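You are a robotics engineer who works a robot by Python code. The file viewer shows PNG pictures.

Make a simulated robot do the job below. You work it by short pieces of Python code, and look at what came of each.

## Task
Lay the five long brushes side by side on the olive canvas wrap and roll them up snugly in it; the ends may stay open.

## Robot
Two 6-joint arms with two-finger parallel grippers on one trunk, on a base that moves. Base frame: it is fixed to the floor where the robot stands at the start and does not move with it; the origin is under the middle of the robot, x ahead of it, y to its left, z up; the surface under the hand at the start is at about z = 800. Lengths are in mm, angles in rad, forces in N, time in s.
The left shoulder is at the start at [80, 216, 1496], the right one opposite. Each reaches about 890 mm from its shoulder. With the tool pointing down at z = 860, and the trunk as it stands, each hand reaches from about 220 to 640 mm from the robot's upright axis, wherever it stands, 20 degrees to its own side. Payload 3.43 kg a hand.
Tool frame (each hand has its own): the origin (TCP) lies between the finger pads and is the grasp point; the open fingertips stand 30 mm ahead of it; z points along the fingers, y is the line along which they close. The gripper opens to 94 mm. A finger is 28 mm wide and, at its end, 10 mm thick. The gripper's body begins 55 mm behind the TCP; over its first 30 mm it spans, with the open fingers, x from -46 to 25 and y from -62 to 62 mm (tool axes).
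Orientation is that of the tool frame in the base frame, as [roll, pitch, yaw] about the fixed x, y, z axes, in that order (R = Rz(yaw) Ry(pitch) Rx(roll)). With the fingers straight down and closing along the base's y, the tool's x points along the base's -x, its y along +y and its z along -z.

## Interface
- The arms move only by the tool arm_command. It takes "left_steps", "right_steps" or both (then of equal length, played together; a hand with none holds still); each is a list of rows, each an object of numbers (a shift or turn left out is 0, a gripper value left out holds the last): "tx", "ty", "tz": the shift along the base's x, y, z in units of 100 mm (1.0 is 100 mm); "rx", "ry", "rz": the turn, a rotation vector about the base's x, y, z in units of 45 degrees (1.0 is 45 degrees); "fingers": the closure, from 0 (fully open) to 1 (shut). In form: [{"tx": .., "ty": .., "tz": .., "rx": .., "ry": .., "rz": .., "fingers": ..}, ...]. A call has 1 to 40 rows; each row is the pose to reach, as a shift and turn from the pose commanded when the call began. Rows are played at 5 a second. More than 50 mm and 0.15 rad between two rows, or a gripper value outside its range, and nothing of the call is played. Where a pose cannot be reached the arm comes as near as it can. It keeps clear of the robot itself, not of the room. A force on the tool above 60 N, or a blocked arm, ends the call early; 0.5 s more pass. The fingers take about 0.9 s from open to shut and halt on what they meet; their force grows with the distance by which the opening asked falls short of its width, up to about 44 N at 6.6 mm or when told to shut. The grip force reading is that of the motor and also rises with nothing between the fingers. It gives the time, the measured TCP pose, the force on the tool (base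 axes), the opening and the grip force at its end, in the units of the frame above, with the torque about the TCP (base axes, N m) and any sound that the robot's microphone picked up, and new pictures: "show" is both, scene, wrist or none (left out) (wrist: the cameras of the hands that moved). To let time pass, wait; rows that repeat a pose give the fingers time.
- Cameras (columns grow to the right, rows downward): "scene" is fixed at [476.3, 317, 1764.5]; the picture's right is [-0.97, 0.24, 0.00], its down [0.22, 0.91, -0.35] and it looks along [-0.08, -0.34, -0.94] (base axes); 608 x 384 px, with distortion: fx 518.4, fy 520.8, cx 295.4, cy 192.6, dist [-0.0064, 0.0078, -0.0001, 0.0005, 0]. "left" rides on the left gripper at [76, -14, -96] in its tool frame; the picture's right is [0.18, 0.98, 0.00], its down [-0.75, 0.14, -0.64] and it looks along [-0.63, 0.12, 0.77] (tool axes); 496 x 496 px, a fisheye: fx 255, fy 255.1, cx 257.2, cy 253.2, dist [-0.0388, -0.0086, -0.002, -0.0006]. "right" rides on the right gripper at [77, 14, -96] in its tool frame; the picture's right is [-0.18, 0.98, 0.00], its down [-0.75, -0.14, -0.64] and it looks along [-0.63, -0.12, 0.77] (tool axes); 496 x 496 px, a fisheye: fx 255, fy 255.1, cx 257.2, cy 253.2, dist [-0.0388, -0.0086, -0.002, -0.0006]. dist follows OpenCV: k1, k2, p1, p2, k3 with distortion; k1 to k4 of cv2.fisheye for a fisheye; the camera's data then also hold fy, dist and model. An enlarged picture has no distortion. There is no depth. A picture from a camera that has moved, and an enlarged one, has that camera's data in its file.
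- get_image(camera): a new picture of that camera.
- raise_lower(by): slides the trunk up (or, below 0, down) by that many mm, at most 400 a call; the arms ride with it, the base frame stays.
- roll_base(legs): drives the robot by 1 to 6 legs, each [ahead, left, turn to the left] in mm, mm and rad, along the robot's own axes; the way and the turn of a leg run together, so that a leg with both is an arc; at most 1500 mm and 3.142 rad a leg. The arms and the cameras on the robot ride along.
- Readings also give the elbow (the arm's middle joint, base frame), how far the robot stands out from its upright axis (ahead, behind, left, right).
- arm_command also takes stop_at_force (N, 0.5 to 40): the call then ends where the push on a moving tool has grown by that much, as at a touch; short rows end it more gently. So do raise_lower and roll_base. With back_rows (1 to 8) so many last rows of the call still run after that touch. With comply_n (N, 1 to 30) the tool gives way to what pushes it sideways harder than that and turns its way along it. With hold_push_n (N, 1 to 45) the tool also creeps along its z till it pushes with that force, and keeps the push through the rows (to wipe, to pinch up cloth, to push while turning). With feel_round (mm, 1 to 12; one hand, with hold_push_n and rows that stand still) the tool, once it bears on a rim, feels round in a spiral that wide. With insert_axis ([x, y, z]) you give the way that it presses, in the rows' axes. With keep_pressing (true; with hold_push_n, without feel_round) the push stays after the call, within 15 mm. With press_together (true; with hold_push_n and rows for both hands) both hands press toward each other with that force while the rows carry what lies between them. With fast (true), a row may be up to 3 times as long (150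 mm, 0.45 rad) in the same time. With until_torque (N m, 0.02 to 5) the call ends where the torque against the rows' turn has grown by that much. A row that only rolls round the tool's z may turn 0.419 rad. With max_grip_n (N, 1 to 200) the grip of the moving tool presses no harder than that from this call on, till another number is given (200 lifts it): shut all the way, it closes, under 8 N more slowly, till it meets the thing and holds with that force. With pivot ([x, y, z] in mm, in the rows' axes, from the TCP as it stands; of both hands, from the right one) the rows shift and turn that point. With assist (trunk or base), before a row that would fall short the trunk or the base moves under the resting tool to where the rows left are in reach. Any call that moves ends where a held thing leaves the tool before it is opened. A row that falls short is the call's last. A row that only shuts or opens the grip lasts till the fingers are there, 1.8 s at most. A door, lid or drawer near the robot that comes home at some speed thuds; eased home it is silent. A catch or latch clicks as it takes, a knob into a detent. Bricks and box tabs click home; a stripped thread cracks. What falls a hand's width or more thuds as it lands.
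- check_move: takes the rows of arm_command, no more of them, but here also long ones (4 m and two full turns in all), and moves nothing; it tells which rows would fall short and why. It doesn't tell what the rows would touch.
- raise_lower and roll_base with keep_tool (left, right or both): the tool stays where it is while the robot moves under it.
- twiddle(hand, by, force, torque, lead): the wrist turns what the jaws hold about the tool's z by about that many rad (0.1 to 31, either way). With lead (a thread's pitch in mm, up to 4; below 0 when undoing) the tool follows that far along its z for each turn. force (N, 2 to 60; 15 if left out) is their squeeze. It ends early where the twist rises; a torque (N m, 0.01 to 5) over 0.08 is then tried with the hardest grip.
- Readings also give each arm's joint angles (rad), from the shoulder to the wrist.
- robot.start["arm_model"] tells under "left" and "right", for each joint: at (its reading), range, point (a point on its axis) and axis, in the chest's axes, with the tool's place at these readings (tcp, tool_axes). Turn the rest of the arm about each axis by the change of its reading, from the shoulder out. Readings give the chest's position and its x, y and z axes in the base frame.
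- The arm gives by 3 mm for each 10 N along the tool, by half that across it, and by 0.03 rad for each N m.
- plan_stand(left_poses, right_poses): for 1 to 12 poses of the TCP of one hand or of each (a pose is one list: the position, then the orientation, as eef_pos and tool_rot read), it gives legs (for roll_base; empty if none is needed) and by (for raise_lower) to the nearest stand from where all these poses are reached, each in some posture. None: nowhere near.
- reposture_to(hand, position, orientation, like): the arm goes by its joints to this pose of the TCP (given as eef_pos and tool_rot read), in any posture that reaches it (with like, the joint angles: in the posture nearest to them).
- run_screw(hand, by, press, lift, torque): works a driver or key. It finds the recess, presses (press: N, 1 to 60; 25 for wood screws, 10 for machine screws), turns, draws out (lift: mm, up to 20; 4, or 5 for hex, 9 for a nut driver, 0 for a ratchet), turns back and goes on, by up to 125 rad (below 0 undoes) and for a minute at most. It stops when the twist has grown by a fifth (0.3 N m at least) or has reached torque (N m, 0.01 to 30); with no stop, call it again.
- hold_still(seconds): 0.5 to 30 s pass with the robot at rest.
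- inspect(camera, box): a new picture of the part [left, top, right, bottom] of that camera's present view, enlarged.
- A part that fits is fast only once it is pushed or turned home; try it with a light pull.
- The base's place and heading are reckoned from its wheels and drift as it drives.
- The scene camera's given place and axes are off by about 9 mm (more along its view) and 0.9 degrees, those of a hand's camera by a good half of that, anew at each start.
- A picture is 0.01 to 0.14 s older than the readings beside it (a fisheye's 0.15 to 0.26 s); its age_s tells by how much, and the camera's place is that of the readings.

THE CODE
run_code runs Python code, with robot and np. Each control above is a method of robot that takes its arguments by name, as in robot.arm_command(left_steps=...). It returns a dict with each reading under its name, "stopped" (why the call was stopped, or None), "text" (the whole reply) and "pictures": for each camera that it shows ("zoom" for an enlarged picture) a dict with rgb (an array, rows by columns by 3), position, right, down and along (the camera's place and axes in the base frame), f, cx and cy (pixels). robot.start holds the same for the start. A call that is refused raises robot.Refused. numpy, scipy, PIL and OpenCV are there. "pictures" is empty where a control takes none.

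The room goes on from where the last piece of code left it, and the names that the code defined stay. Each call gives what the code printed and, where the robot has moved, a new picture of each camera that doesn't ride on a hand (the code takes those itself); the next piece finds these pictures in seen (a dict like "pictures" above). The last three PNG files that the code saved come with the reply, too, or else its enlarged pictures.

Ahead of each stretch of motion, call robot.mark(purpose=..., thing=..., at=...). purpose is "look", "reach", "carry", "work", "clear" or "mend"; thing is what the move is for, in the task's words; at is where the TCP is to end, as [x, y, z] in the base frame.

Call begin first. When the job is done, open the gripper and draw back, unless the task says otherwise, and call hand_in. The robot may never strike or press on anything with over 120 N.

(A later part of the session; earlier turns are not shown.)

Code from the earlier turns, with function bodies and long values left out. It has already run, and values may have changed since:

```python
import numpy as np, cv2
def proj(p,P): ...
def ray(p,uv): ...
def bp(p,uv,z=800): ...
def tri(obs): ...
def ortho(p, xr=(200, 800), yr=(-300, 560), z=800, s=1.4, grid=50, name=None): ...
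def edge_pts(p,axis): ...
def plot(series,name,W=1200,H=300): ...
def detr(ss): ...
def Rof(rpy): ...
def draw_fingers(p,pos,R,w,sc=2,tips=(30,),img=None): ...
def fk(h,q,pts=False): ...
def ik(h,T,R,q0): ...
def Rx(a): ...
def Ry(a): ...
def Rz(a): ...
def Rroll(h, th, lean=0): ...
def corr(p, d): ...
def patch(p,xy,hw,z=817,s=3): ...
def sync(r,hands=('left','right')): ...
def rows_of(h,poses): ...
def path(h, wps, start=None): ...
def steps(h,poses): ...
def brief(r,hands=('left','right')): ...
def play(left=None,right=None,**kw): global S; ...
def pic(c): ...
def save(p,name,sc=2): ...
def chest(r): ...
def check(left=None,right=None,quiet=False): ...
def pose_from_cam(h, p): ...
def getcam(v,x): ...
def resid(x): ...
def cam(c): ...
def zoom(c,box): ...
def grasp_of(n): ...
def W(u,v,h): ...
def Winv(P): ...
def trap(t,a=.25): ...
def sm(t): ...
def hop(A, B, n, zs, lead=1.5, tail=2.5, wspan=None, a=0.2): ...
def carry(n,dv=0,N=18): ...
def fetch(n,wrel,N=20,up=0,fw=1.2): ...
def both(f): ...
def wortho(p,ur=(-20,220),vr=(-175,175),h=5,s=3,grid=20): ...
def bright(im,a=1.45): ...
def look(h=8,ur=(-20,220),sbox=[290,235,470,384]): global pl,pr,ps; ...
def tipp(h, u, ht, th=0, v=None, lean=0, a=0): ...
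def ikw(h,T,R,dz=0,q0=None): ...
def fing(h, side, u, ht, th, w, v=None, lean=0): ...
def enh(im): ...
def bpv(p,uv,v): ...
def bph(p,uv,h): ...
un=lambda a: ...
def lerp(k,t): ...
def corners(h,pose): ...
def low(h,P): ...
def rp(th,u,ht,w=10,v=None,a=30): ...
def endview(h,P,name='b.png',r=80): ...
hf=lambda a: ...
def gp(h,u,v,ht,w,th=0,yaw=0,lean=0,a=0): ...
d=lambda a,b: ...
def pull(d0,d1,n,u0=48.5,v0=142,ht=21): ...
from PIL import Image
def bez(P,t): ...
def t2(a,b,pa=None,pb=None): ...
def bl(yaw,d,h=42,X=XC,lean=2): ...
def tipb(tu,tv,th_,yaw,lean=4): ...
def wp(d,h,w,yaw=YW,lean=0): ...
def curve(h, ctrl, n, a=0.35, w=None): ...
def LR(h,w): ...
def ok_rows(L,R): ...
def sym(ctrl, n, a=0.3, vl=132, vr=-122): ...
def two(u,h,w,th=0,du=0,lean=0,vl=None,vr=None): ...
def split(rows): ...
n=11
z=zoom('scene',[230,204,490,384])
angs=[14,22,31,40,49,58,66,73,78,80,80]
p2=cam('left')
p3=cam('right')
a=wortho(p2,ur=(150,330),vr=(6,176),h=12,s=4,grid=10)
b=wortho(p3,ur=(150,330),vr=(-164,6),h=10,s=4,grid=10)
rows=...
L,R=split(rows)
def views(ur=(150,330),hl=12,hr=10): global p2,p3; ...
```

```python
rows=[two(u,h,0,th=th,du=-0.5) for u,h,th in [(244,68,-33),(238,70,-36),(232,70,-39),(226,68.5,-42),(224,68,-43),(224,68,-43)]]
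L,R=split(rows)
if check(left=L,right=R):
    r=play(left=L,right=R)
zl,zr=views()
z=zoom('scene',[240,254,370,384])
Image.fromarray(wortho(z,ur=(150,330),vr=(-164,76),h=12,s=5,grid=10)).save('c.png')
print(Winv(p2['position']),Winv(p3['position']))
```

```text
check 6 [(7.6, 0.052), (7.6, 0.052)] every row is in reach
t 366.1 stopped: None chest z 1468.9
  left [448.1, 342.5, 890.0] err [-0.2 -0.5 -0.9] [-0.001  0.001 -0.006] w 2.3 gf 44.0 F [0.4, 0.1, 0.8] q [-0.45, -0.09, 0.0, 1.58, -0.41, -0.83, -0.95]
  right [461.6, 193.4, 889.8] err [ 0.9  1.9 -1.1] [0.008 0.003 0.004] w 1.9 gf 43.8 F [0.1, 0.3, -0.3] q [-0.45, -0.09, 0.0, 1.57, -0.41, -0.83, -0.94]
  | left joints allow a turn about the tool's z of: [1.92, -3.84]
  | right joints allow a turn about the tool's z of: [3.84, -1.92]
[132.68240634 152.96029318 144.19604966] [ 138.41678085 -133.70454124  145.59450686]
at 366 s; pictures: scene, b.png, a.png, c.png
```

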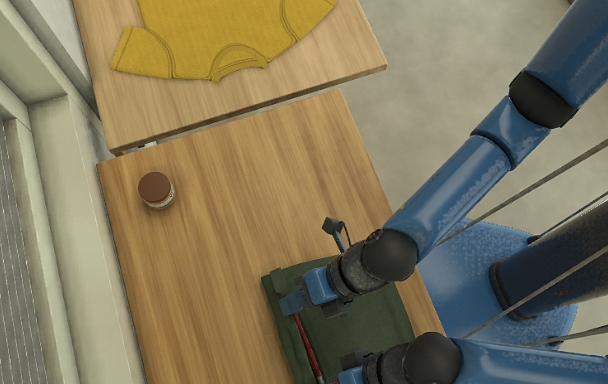

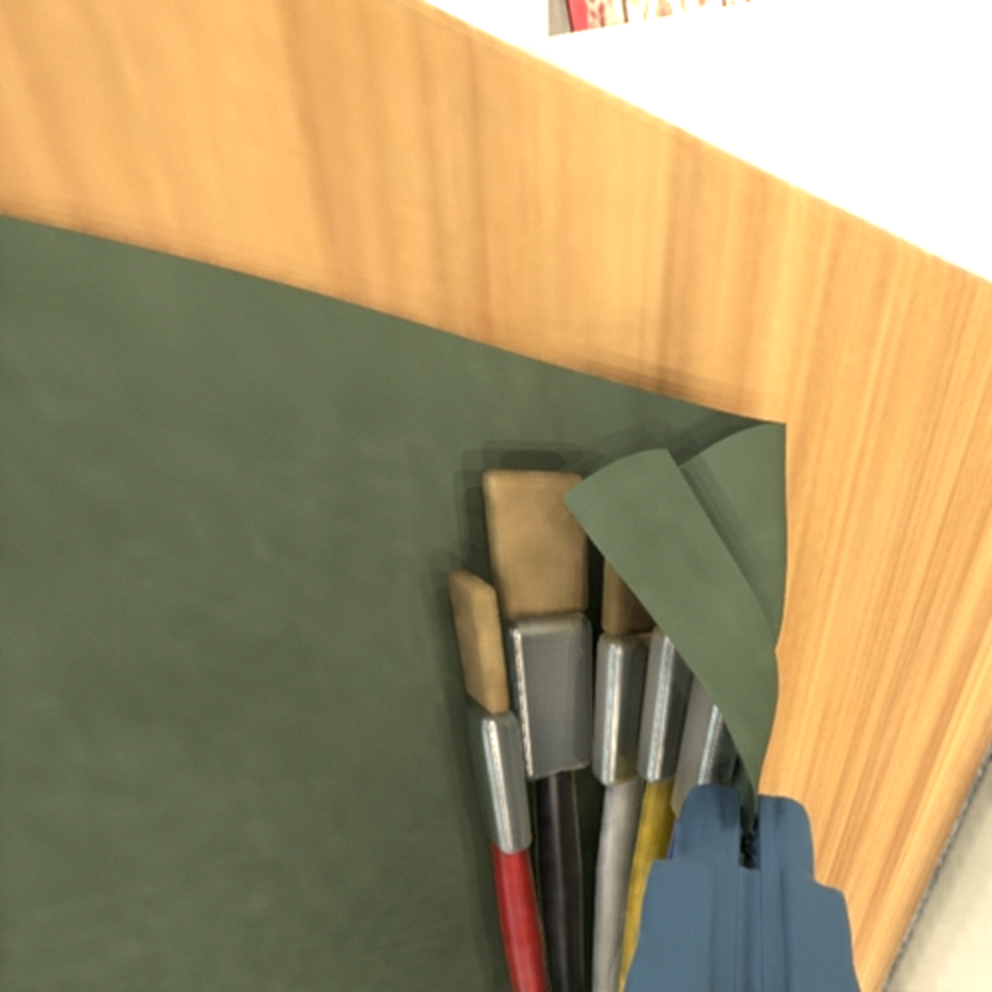

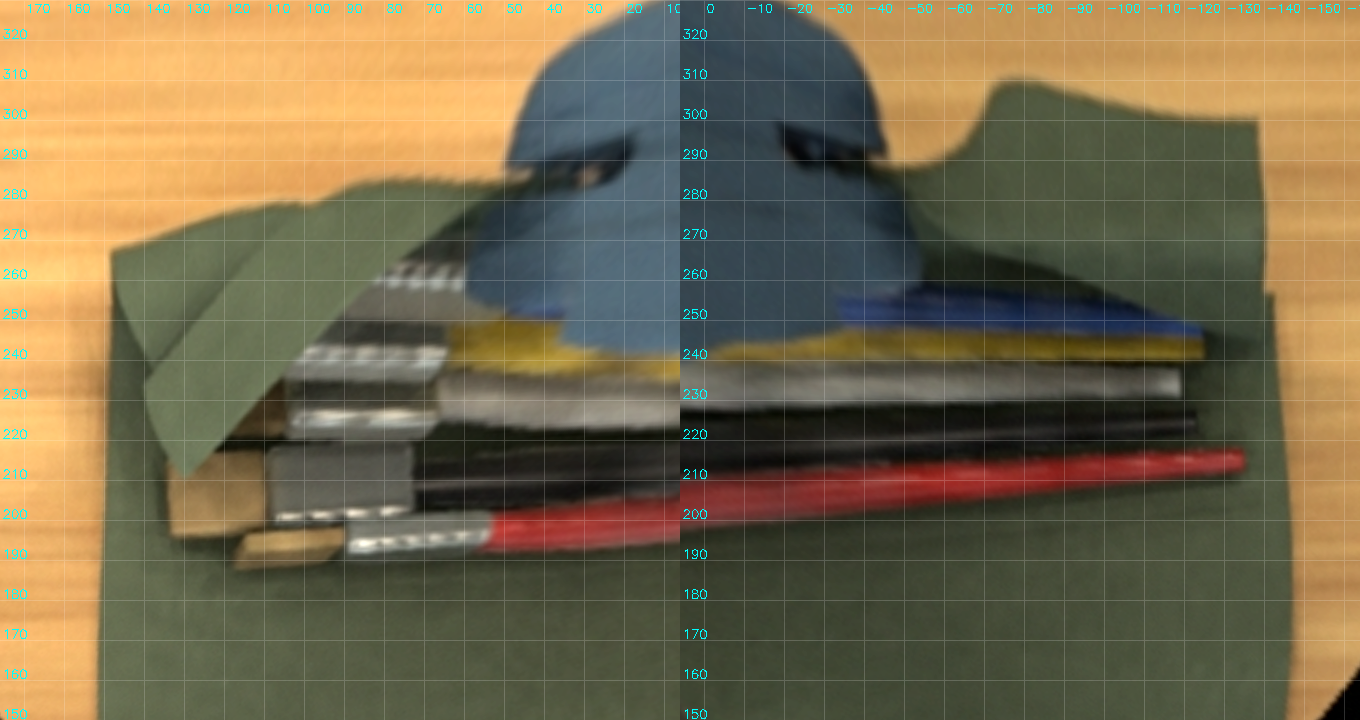

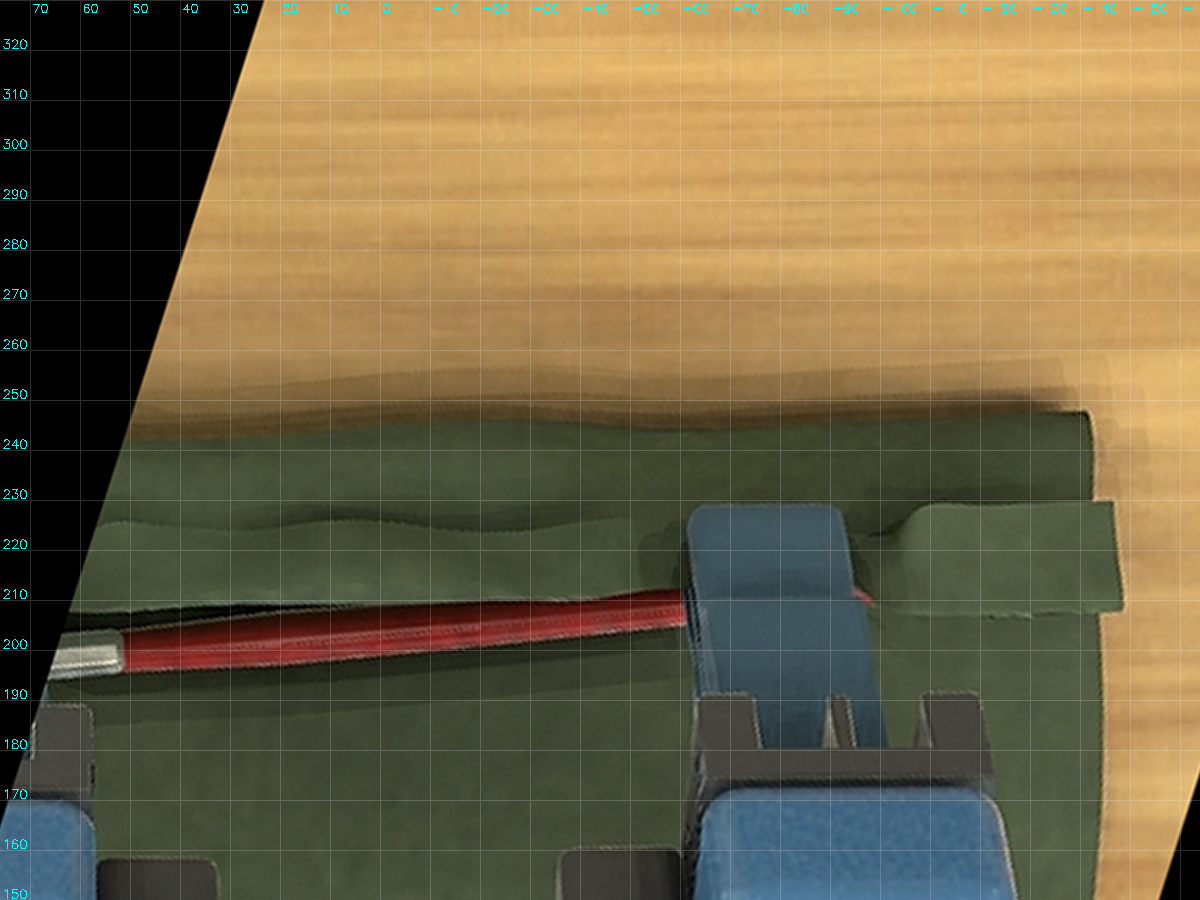

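```python
rows=[two(u,h,0,th=th,du=-0.5) for u,h,th in [(219,66,-44),(212,62,-46),(205,56,-47),(199,49,-48),(194,42,-49),(191,37,-50),(191,37,-50)]]
L,R=split(rows)
print([round(low('left',p),1) for p in L[-2:]])
if check(left=L,right=R):
    r=play(left=L,right=R)
zl,zr=views(ur=(130,310))
z=zoom('scene',[240,254,370,384])
Image.fromarray(wortho(z,ur=(130,310),vr=(-164,76),h=12,s=5,grid=10)).save('a.png')
print(Winv(p2['position']),Winv(p3['position']))
```

```text
Traceback (most recent call last):
  File "code124", line 4, in <module>
    print([round(low('left',p),1) for p in L[-2:]])
                 ~~~^^^^^^^^^^
  File "code51", line 15, in low
    def low(h,P): return [round(float(corners(h,p)[:,2].min()),1) for p in P]
                                      ~~~~~~~^^^^^
  File "code51", line 14, in corners
    return Winv(T+c@R.T)
                  ~^~~~
ValueError: matmul: Input operand 1 does not have enough dimensions (has 0, gufunc core with signature (n?,k),(k,m?)->(n?,m?) requires 1)
at 366 s; pictures: none, as the robot has not moved
```

```python
print(low('left',L))
if check(left=L,right=R):
    r=play(left=L,right=R)
zl,zr=views(ur=(130,310))
z=zoom('scene',[240,254,370,384])
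Image.fromarray(wortho(z,ur=(130,310),vr=(-164,76),h=12,s=5,grid=10)).save('a.png')
print(Winv(p2['position']),Winv(p3['position']))
```

```text
[61.1, 57.0, 50.9, 43.8, 36.7, 31.6, 31.6]
check 7 [(9.7, 0.035), (9.7, 0.035)] every row is in reach
t 368.1 stopped: None chest z 1468.9
  left [411.1, 339.6, 857.6] err [-1.8 -0.7  0.3] [-0.004 -0.001 -0.006] w 2.3 gf 44.2 F [-0.3, -0.2, 0.4] q [-0.54, -0.18, 0.0, 1.49, -0.71, -0.64, -0.6]
  right [424.0, 189.4, 856.2] err [-1.3  0.6 -1.1] [0.006 0.006 0.004] w 1.9 gf 44.3 F [0.0, -0.1, -0.5] q [-0.54, -0.18, 0.0, 1.49, -0.7, -0.64, -0.6]
  | left joints allow a turn about the tool's z of: [2.269, -3.491]
  | right joints allow a turn about the tool's z of: [3.491, -2.269]
[ 90.30093304 153.35711159 102.94984359] [  94.48215328 -135.30594073  104.66031859]
at 368 s; pictures: scene, b.png, c.png, a.png
```

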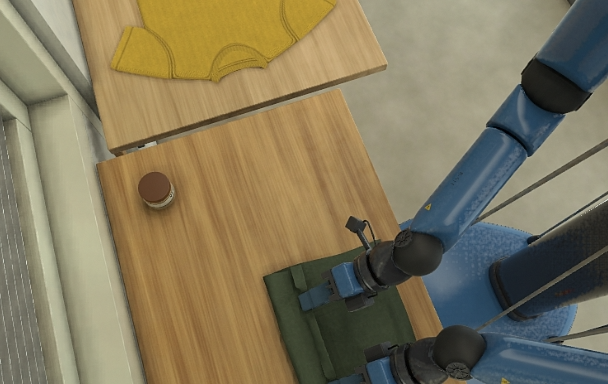

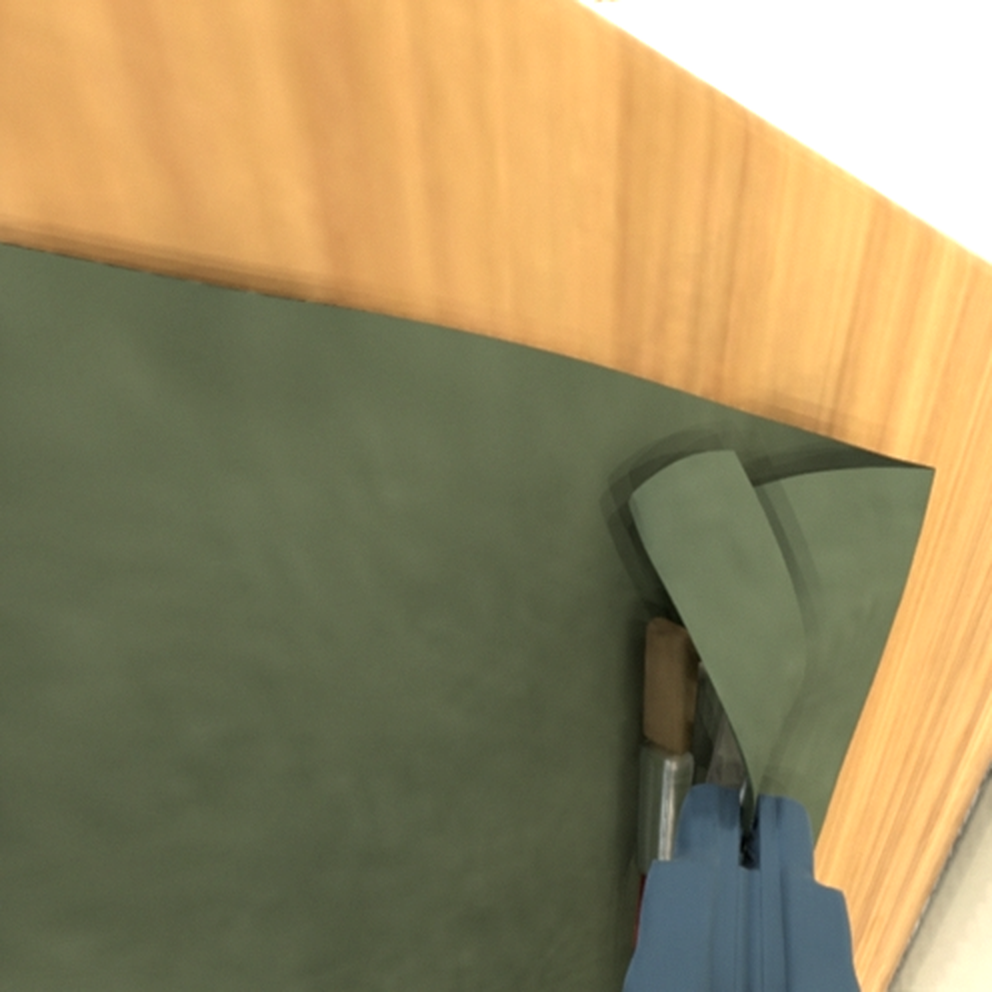

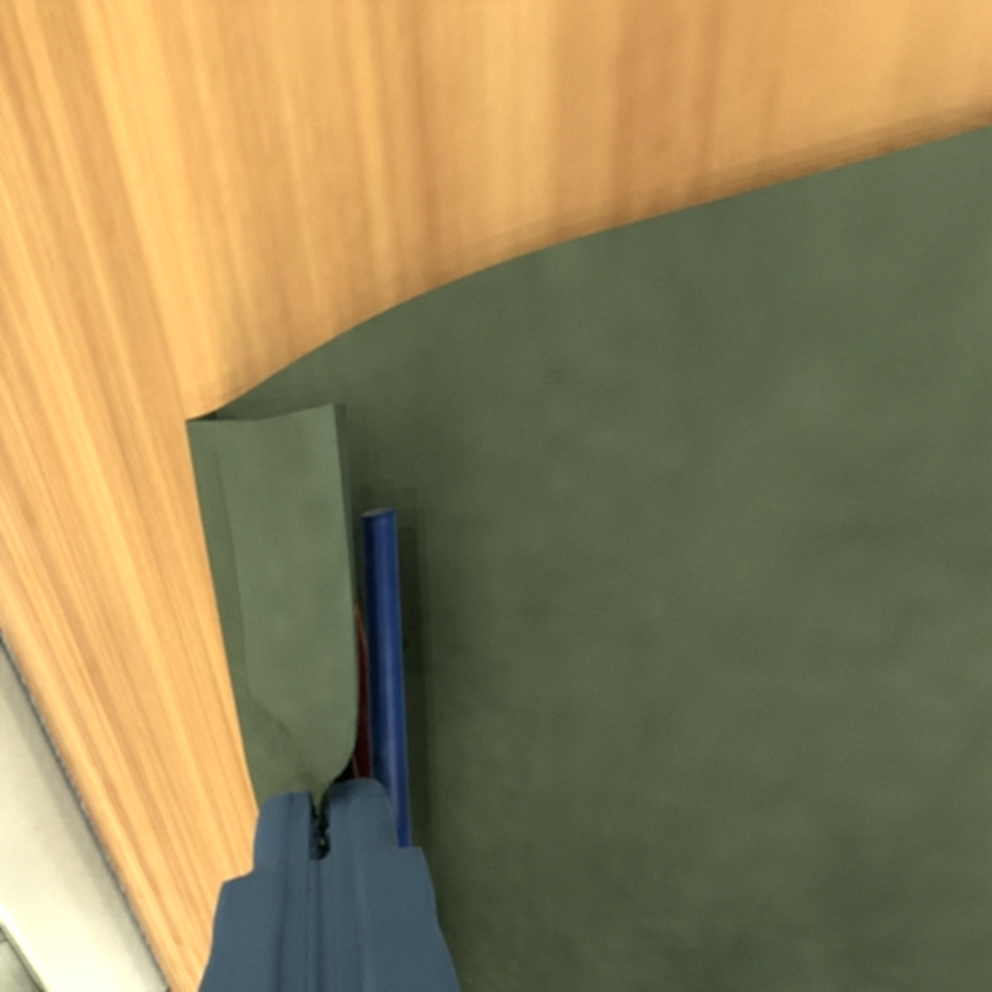

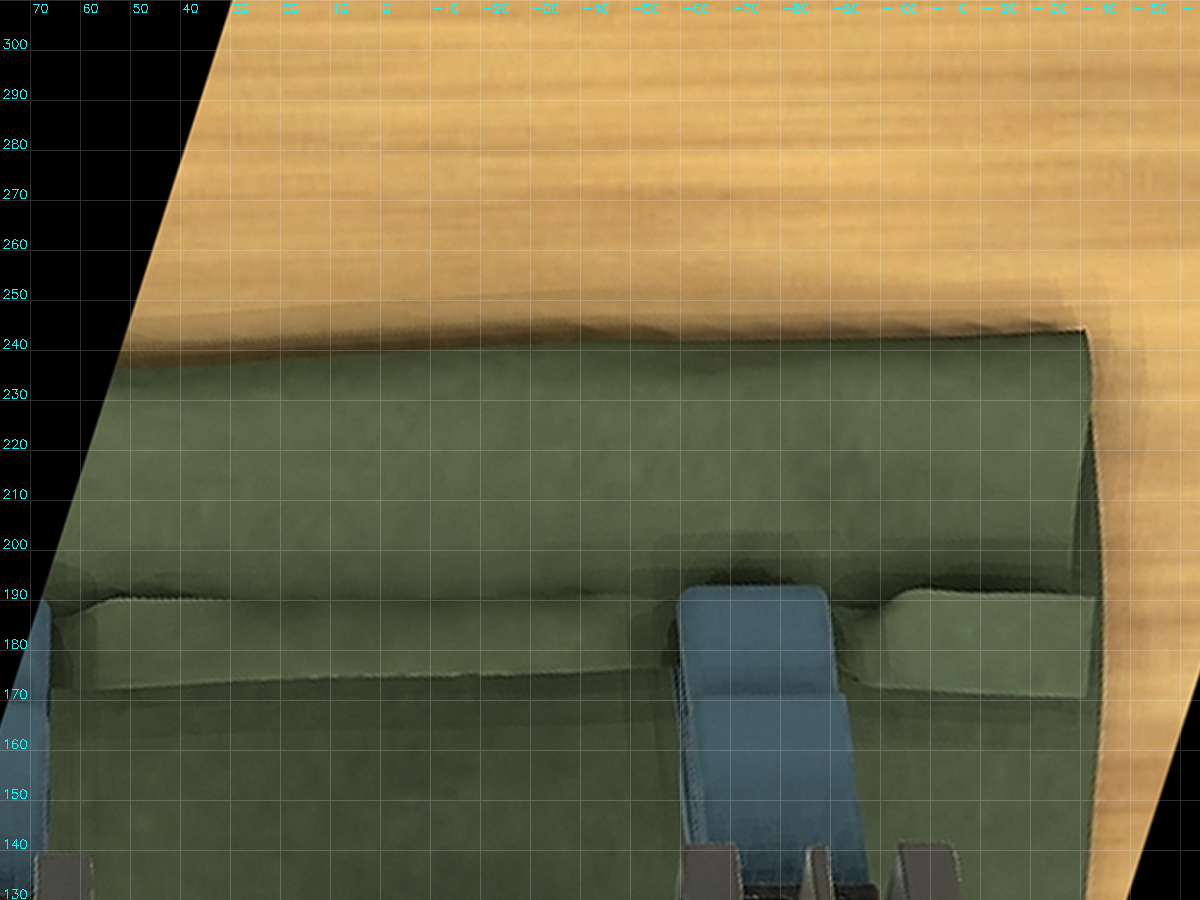

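```python
a=wortho(p2,ur=(130,290),vr=(6,176),h=8,s=4,grid=10); b=wortho(p3,ur=(130,290),vr=(-164,6),h=7,s=4,grid=10)
Image.fromarray(np.hstack([a,b])).save('a.png')
zl=zoom('left',[130,130,330,330]); zr=zoom('right',[200,120,400,320])
Image.fromarray(bright(zl['rgb'],1.7)).resize((992,992),Image.LANCZOS).save('b.png')
Image.fromarray(bright(zr['rgb'],1.7)).resize((992,992),Image.LANCZOS).save('c.png')
```

```text
at 368 s; pictures: a.png, b.png, c.png
```

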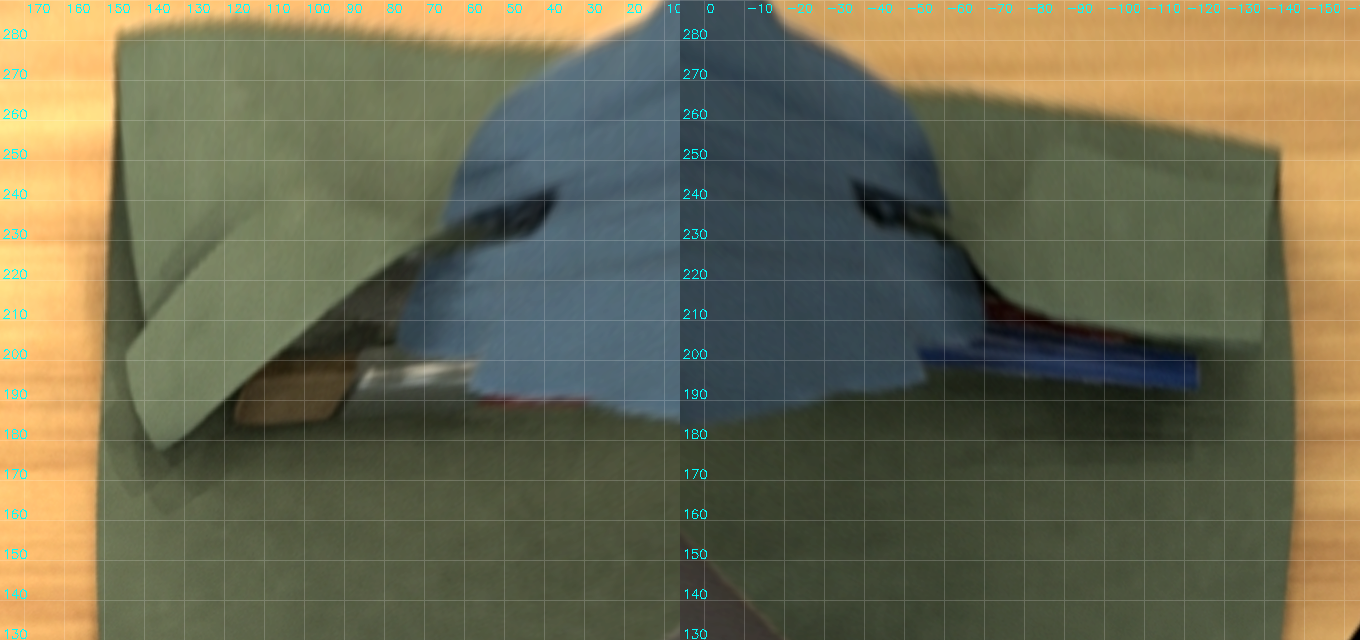

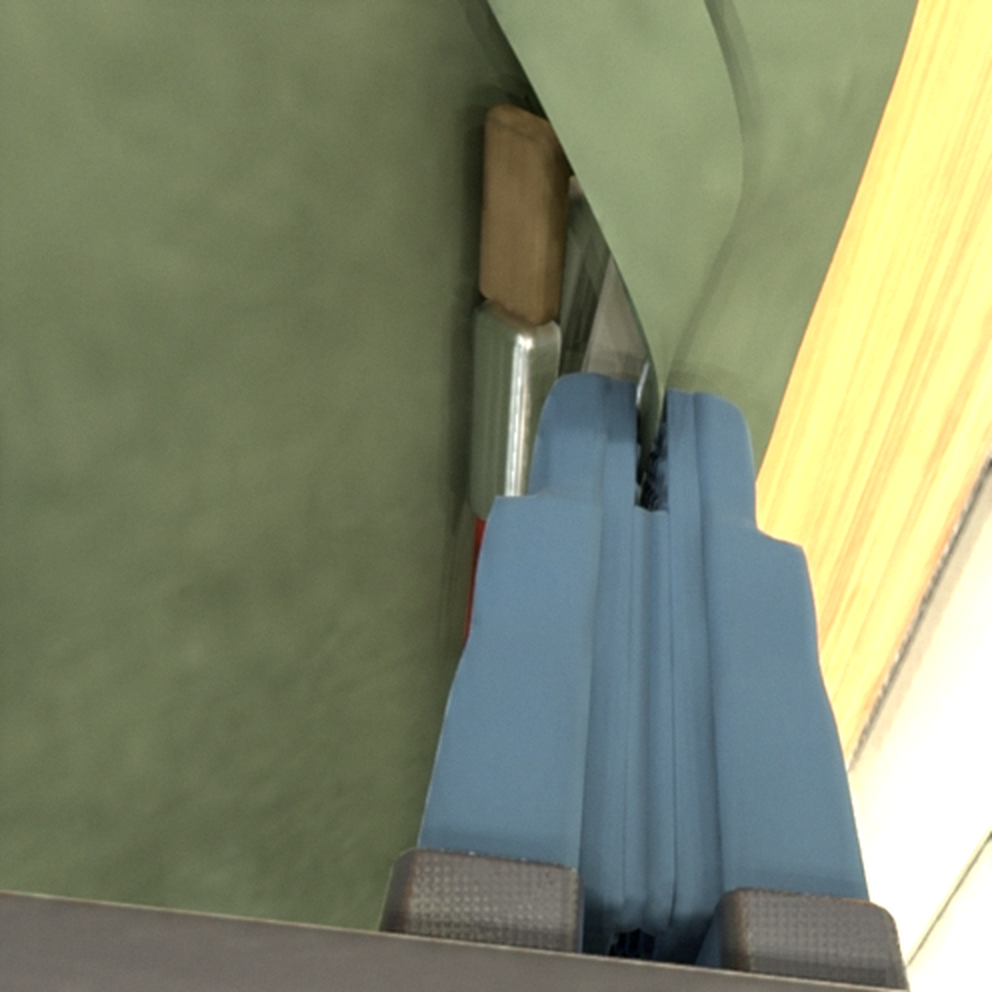

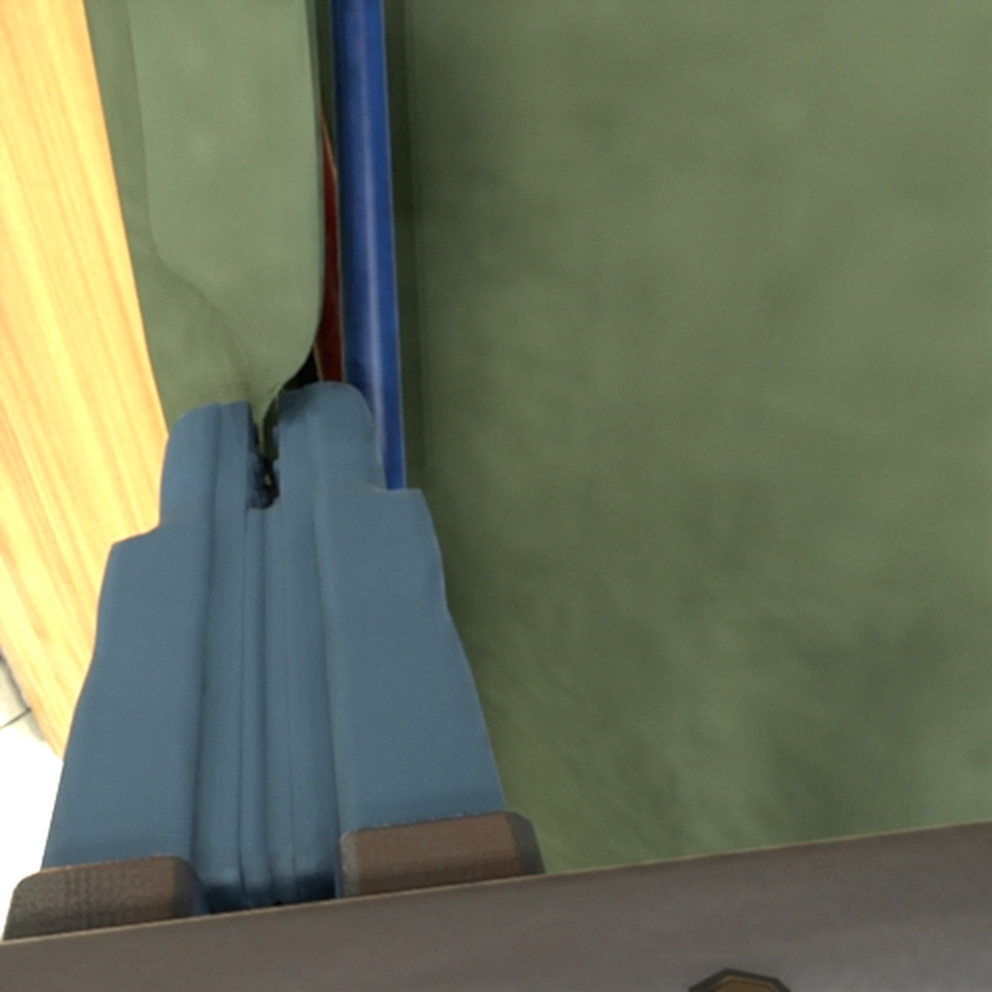

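```python
rows=[two(187,34.5,0,th=-50,du=-0.5),two(187,34.5,15,th=-50,du=-0.5),two(187,34.5,15,th=-50,du=-0.5),two(180,38,15,th=-50,du=-0.5),two(168,45,16,th=-49,du=-0.5),two(152,55,18,th=-45,du=-0.5),two(138,62,20,th=-39,du=-0.5),two(132,64,20,th=-36,du=-0.5),two(132,64,20,th=-36,du=-0.5)]
L,R=split(rows)
if check(left=L,right=R):
    robot.mark(purpose='clear',thing='olive canvas wrap',at=[float(x) for x in L[-1][0]])
    r=play(left=L,right=R)
p2=cam('left'); p3=cam('right')
zl=zoom('left',[170,60,390,280]); zr=zoom('right',[110,50,330,270])
Image.fromarray(bright(zl['rgb'],1.5)).resize((992,992),Image.LANCZOS).save('b.png')
Image.fromarray(bright(zr['rgb'],1.6)).resize((992,992),Image.LANCZOS).save('c.png')
z=zoom('scene',[240,254,370,384])
Image.fromarray(wortho(z,ur=(120,280),vr=(-164,76),h=12,s=5,grid=10)).save('a.png')
```

```text
check 9 [(18.6, 0.105), (18.6, 0.105)] every row is in reach
t 370.6 stopped: None chest z 1468.9
  left [359.0, 335.6, 889.0] err [-0.4 -0.7 -0.3] [-0.004 -0.002 -0.007] w 20.0 gf 0.1 F [0.5, 0.3, 0.0] q [-0.58, -0.27, 0.0, 1.78, -0.38, -1.0, -0.88]
  right [370.5, 186.4, 887.8] err [-1.3  1.6 -1.5] [-0.     0.002  0.003] w 20.2 gf 0.1 F [-0.3, 0.0, -0.3] q [-0.58, -0.26, 0.0, 1.78, -0.39, -1.01, -0.86]
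  | left joints allow a turn about the tool's z of: [2.094, -3.84]
  | right joints allow a turn about the tool's z of: [3.84, -2.094]
at 371 s; pictures: scene, b.png, c.png, a.png
```

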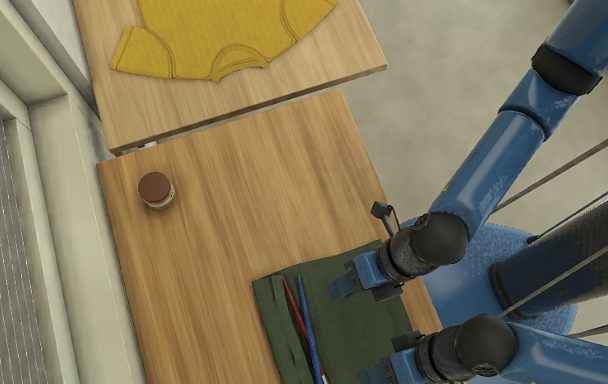

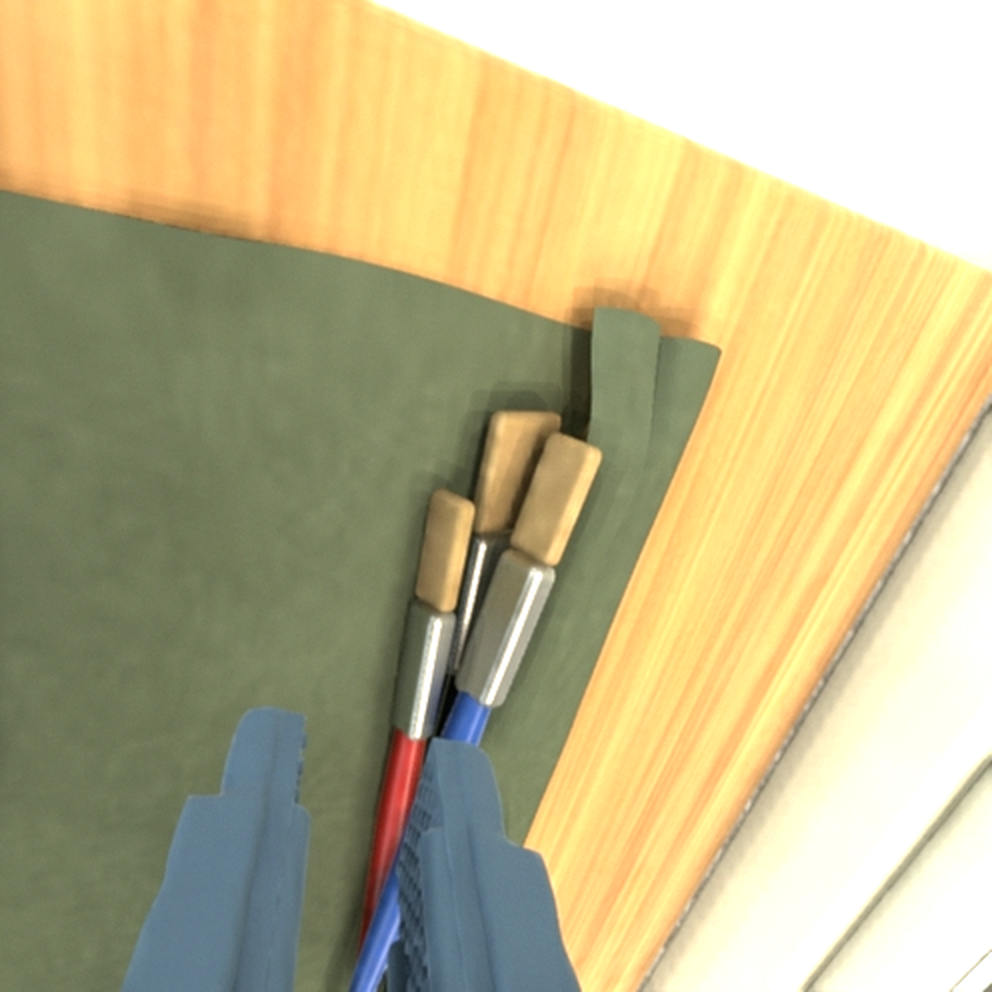

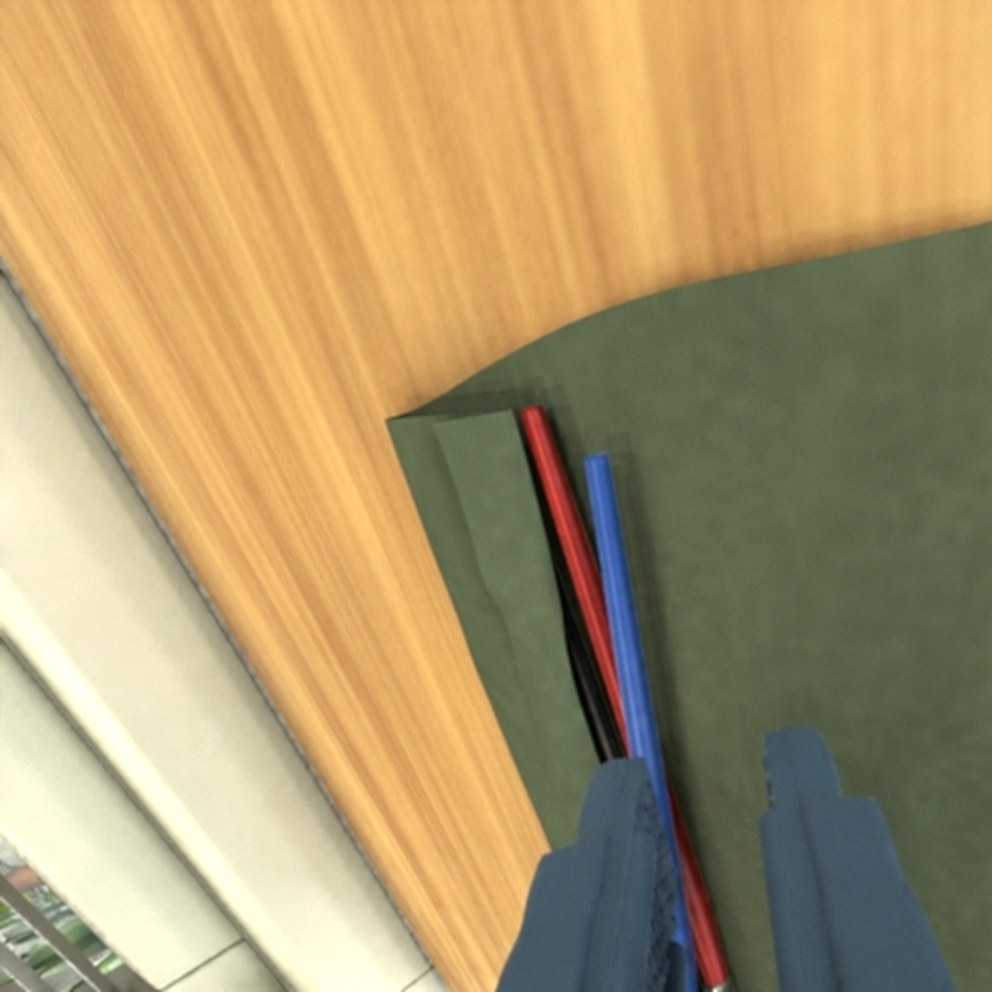

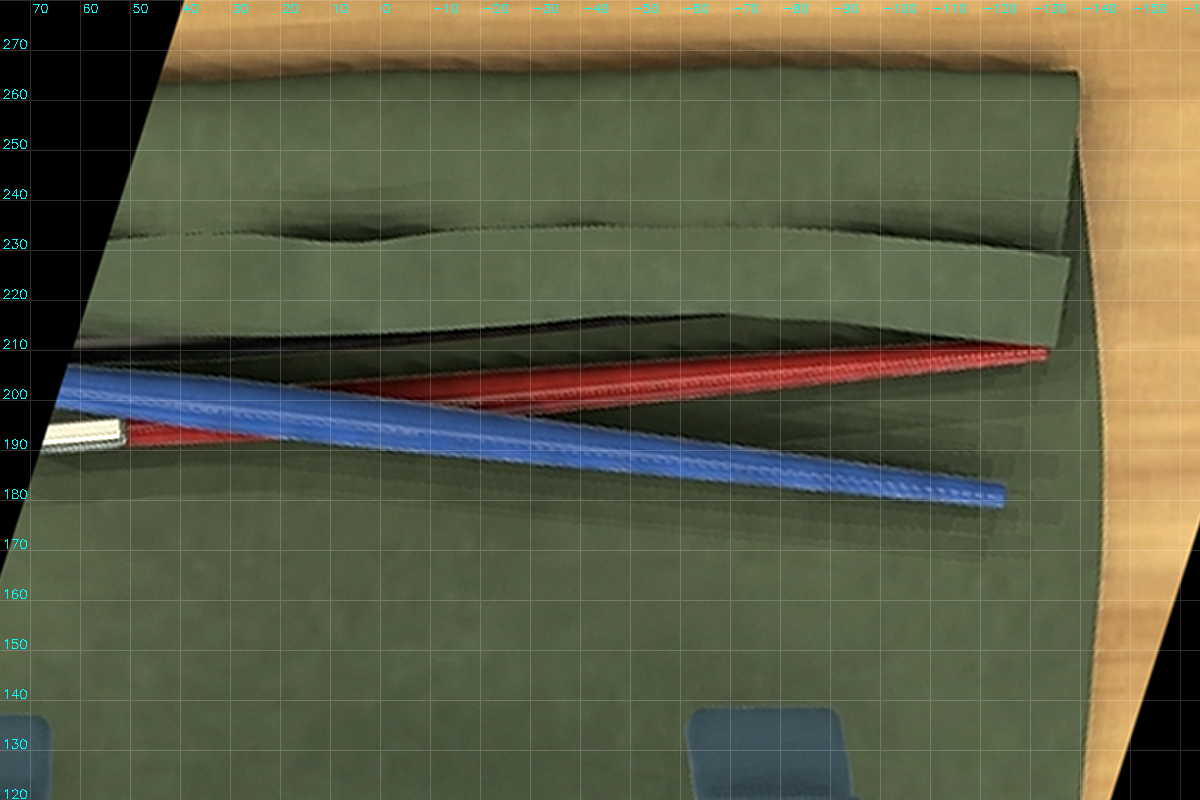

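```python
L=curve('left',[(131.5,82,64,0,0,-36,20),(160,110,85,0,0,-22,26),(222,156,75,0,0,-2,32),(222,156,52,0,0,0,32)],8)
R=curve('right',[(132.5,-70,64,0,0,-36,20),(160,-95,85,0,0,-22,26),(221,-135,75,0,0,-2,32),(221,-135,48,0,0,0,32)],8)
L.append(L[-1]);R.append(R[-1])
pl0,pr0=p2,p3; zl0,zr0=zl,zr
if check(left=L,right=R):
    robot.mark(purpose='mend',thing='olive canvas wrap',at=[float(x) for x in L[-1][0]])
    r=play(left=L,right=R)
p2=cam('left'); p3=cam('right')
zl=zoom('left',[150,130,350,330]); zr=zoom('right',[160,120,360,320])
Image.fromarray(bright(zl['rgb'],1.6)).resize((992,992),Image.LANCZOS).save('b.png')
Image.fromarray(bright(zr['rgb'],1.7)).resize((992,992),Image.LANCZOS).save('c.png')
a=wortho(p2,ur=(150,310),vr=(6,196),h=22,s=4,grid=10); b=wortho(p3,ur=(150,310),vr=(-174,6),h=16,s=4,grid=10)
Image.fromarray(np.hstack([a,b])).save('a.png')
print(Winv(p2['position']),Winv(p3['position']))
```

```text
check 9 [(27.7, 0.126), (26.4, 0.126)] every row is in reach
t 373.0 stopped: None chest z 1468.9
  left [461.3, 418.3, 883.4] err [-0.4  0.1  0.4] [-0.005 -0.001 -0.004] w 32.2 gf 0.0 F [0.8, 0.4, 0.5] q [-0.14, 0.27, 0.0, 1.29, 0.0, -1.56, -1.43]
  right [482.8, 129.3, 879.9] err [0.3 1.3 0.9] [0.007 0.003 0.005] w 31.0 gf 0.2 F [-0.6, 0.0, -0.2] q [-0.17, 0.27, 0.0, 1.27, 0.01, -1.55, -1.41]
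  | left joints allow a turn about the tool's z of: [1.571, -4.363]
  | right joints allow a turn about the tool's z of: [4.363, -1.571]
[209.08334886 227.66485946 168.59203751] [ 212.18292985 -197.9768801   166.48581999]
at 373 s; pictures: scene, b.png, c.png, a.png
```

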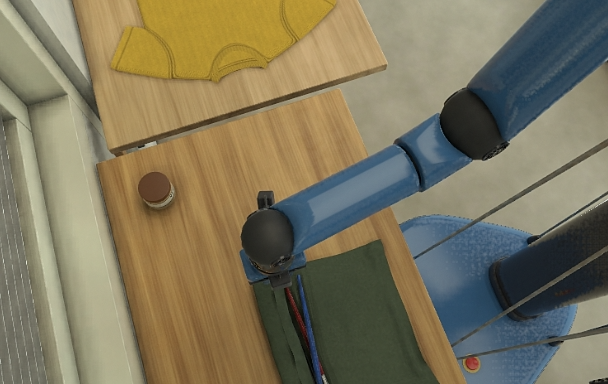

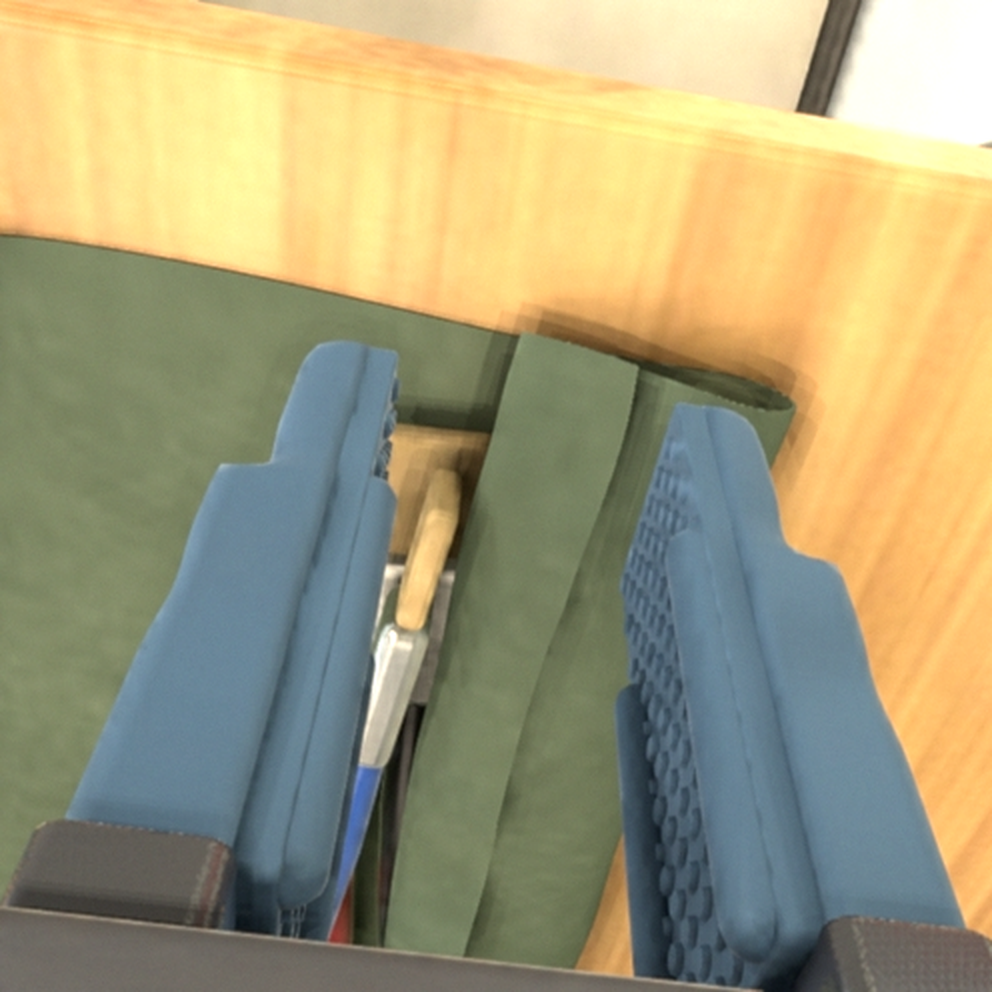

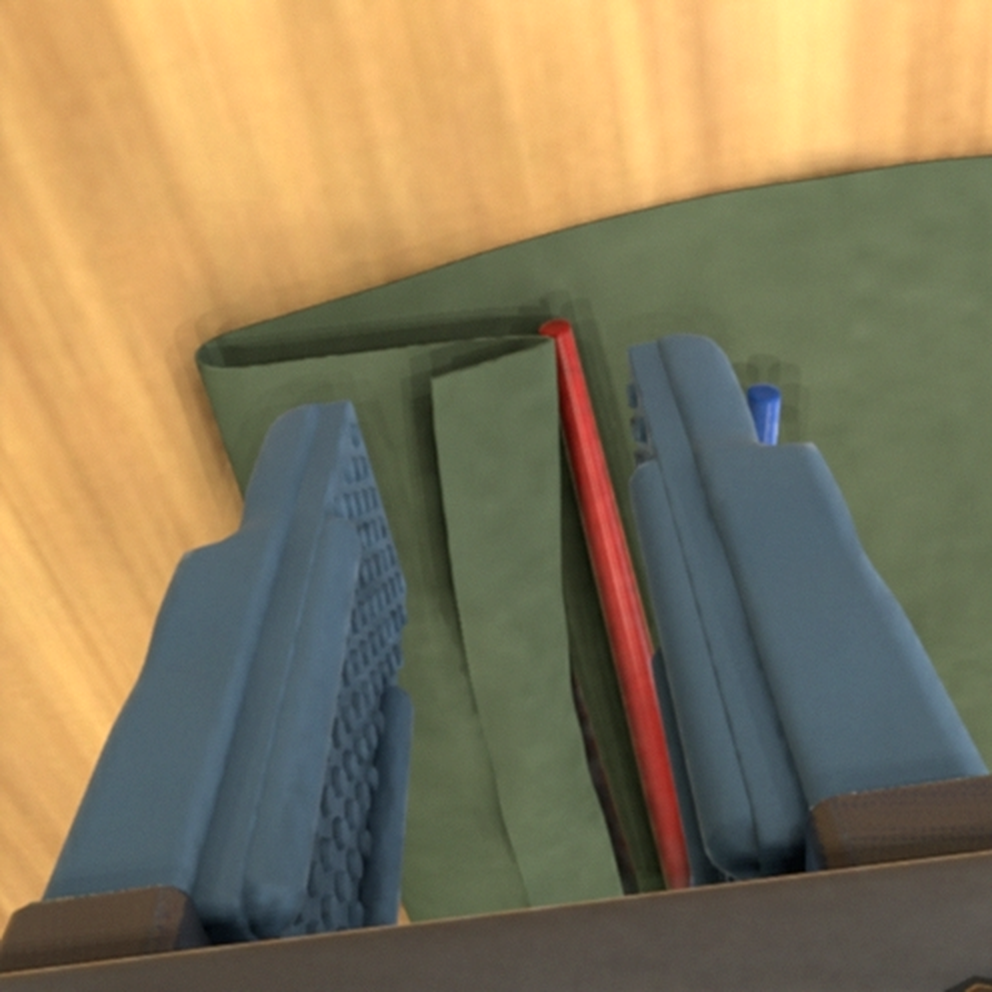

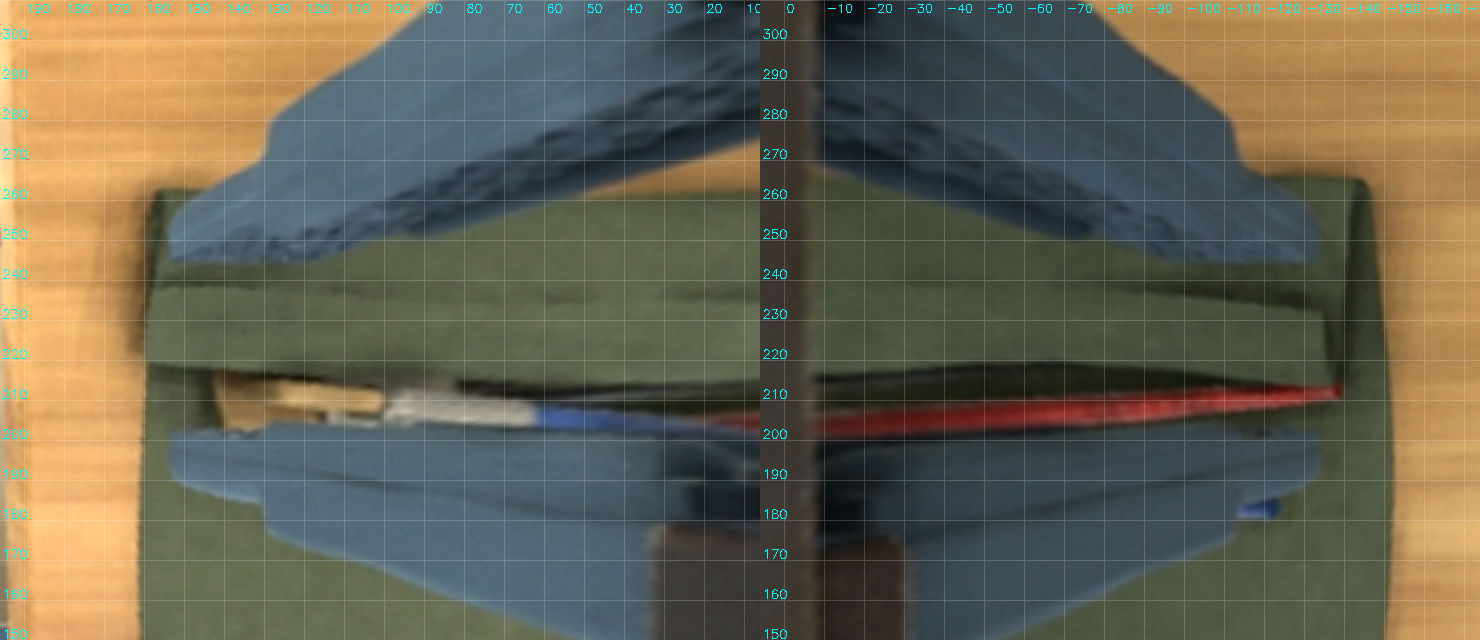

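```python
for nm,a,b in [('L hem near',(594,308),(521,334)),('L hem far',(660,320),(638,368)),('L fold',(720,347),(795,402)),('blue end top',(595,448),(437,512)),('blue junc top',(548,570),(403,630)),('blue ferr end top',(497,702),(372,765))]:
    o=t2(a,b,zl0,zl); print(nm,np.round(Winv(o[0]),1),np.round(o[1],1))
for nm,a,b in [('R hem fold',(513,410),(553,339)),('R hem edge',(435,422),(433,378)),('R fold',(388,420),(197,353)),('red tip',(532,409),(556,327)),('blue tip',(597,457),(764,392))]:
    o=t2(a,b,zr0,zr); print(nm,np.round(Winv(o[0]),1),np.round(o[1],1))
```

```text
L hem near [221.  152.1   5.3] [0.5 0.5]
L hem far [240.  152.5   9.9] [0.9 0.9]
L fold [267.3 150.8   9.9] [0.3 0.3]
blue end top [211.8 128.8  25.4] [0.5 0.5]
blue junc top [209.2 102.5  25.4] [0.2 0.2]
blue ferr end top [207.   66.9  25.3] [0.7 0.7]
R hem fold [ 212.5 -134.7   11. ] [0.3 0.3]
R hem edge [ 230.5 -136.3   20.7] [0.4 0.4]
R fold [ 267.9 -140.8    7.4] [0.5 0.5]
red tip [ 211.8 -134.2    5.5] [0.2 0.2]
blue tip [ 182.6 -123.1   17.7] [0.2 0.2]
at 373 s; pictures: none, as the robot has not moved
```

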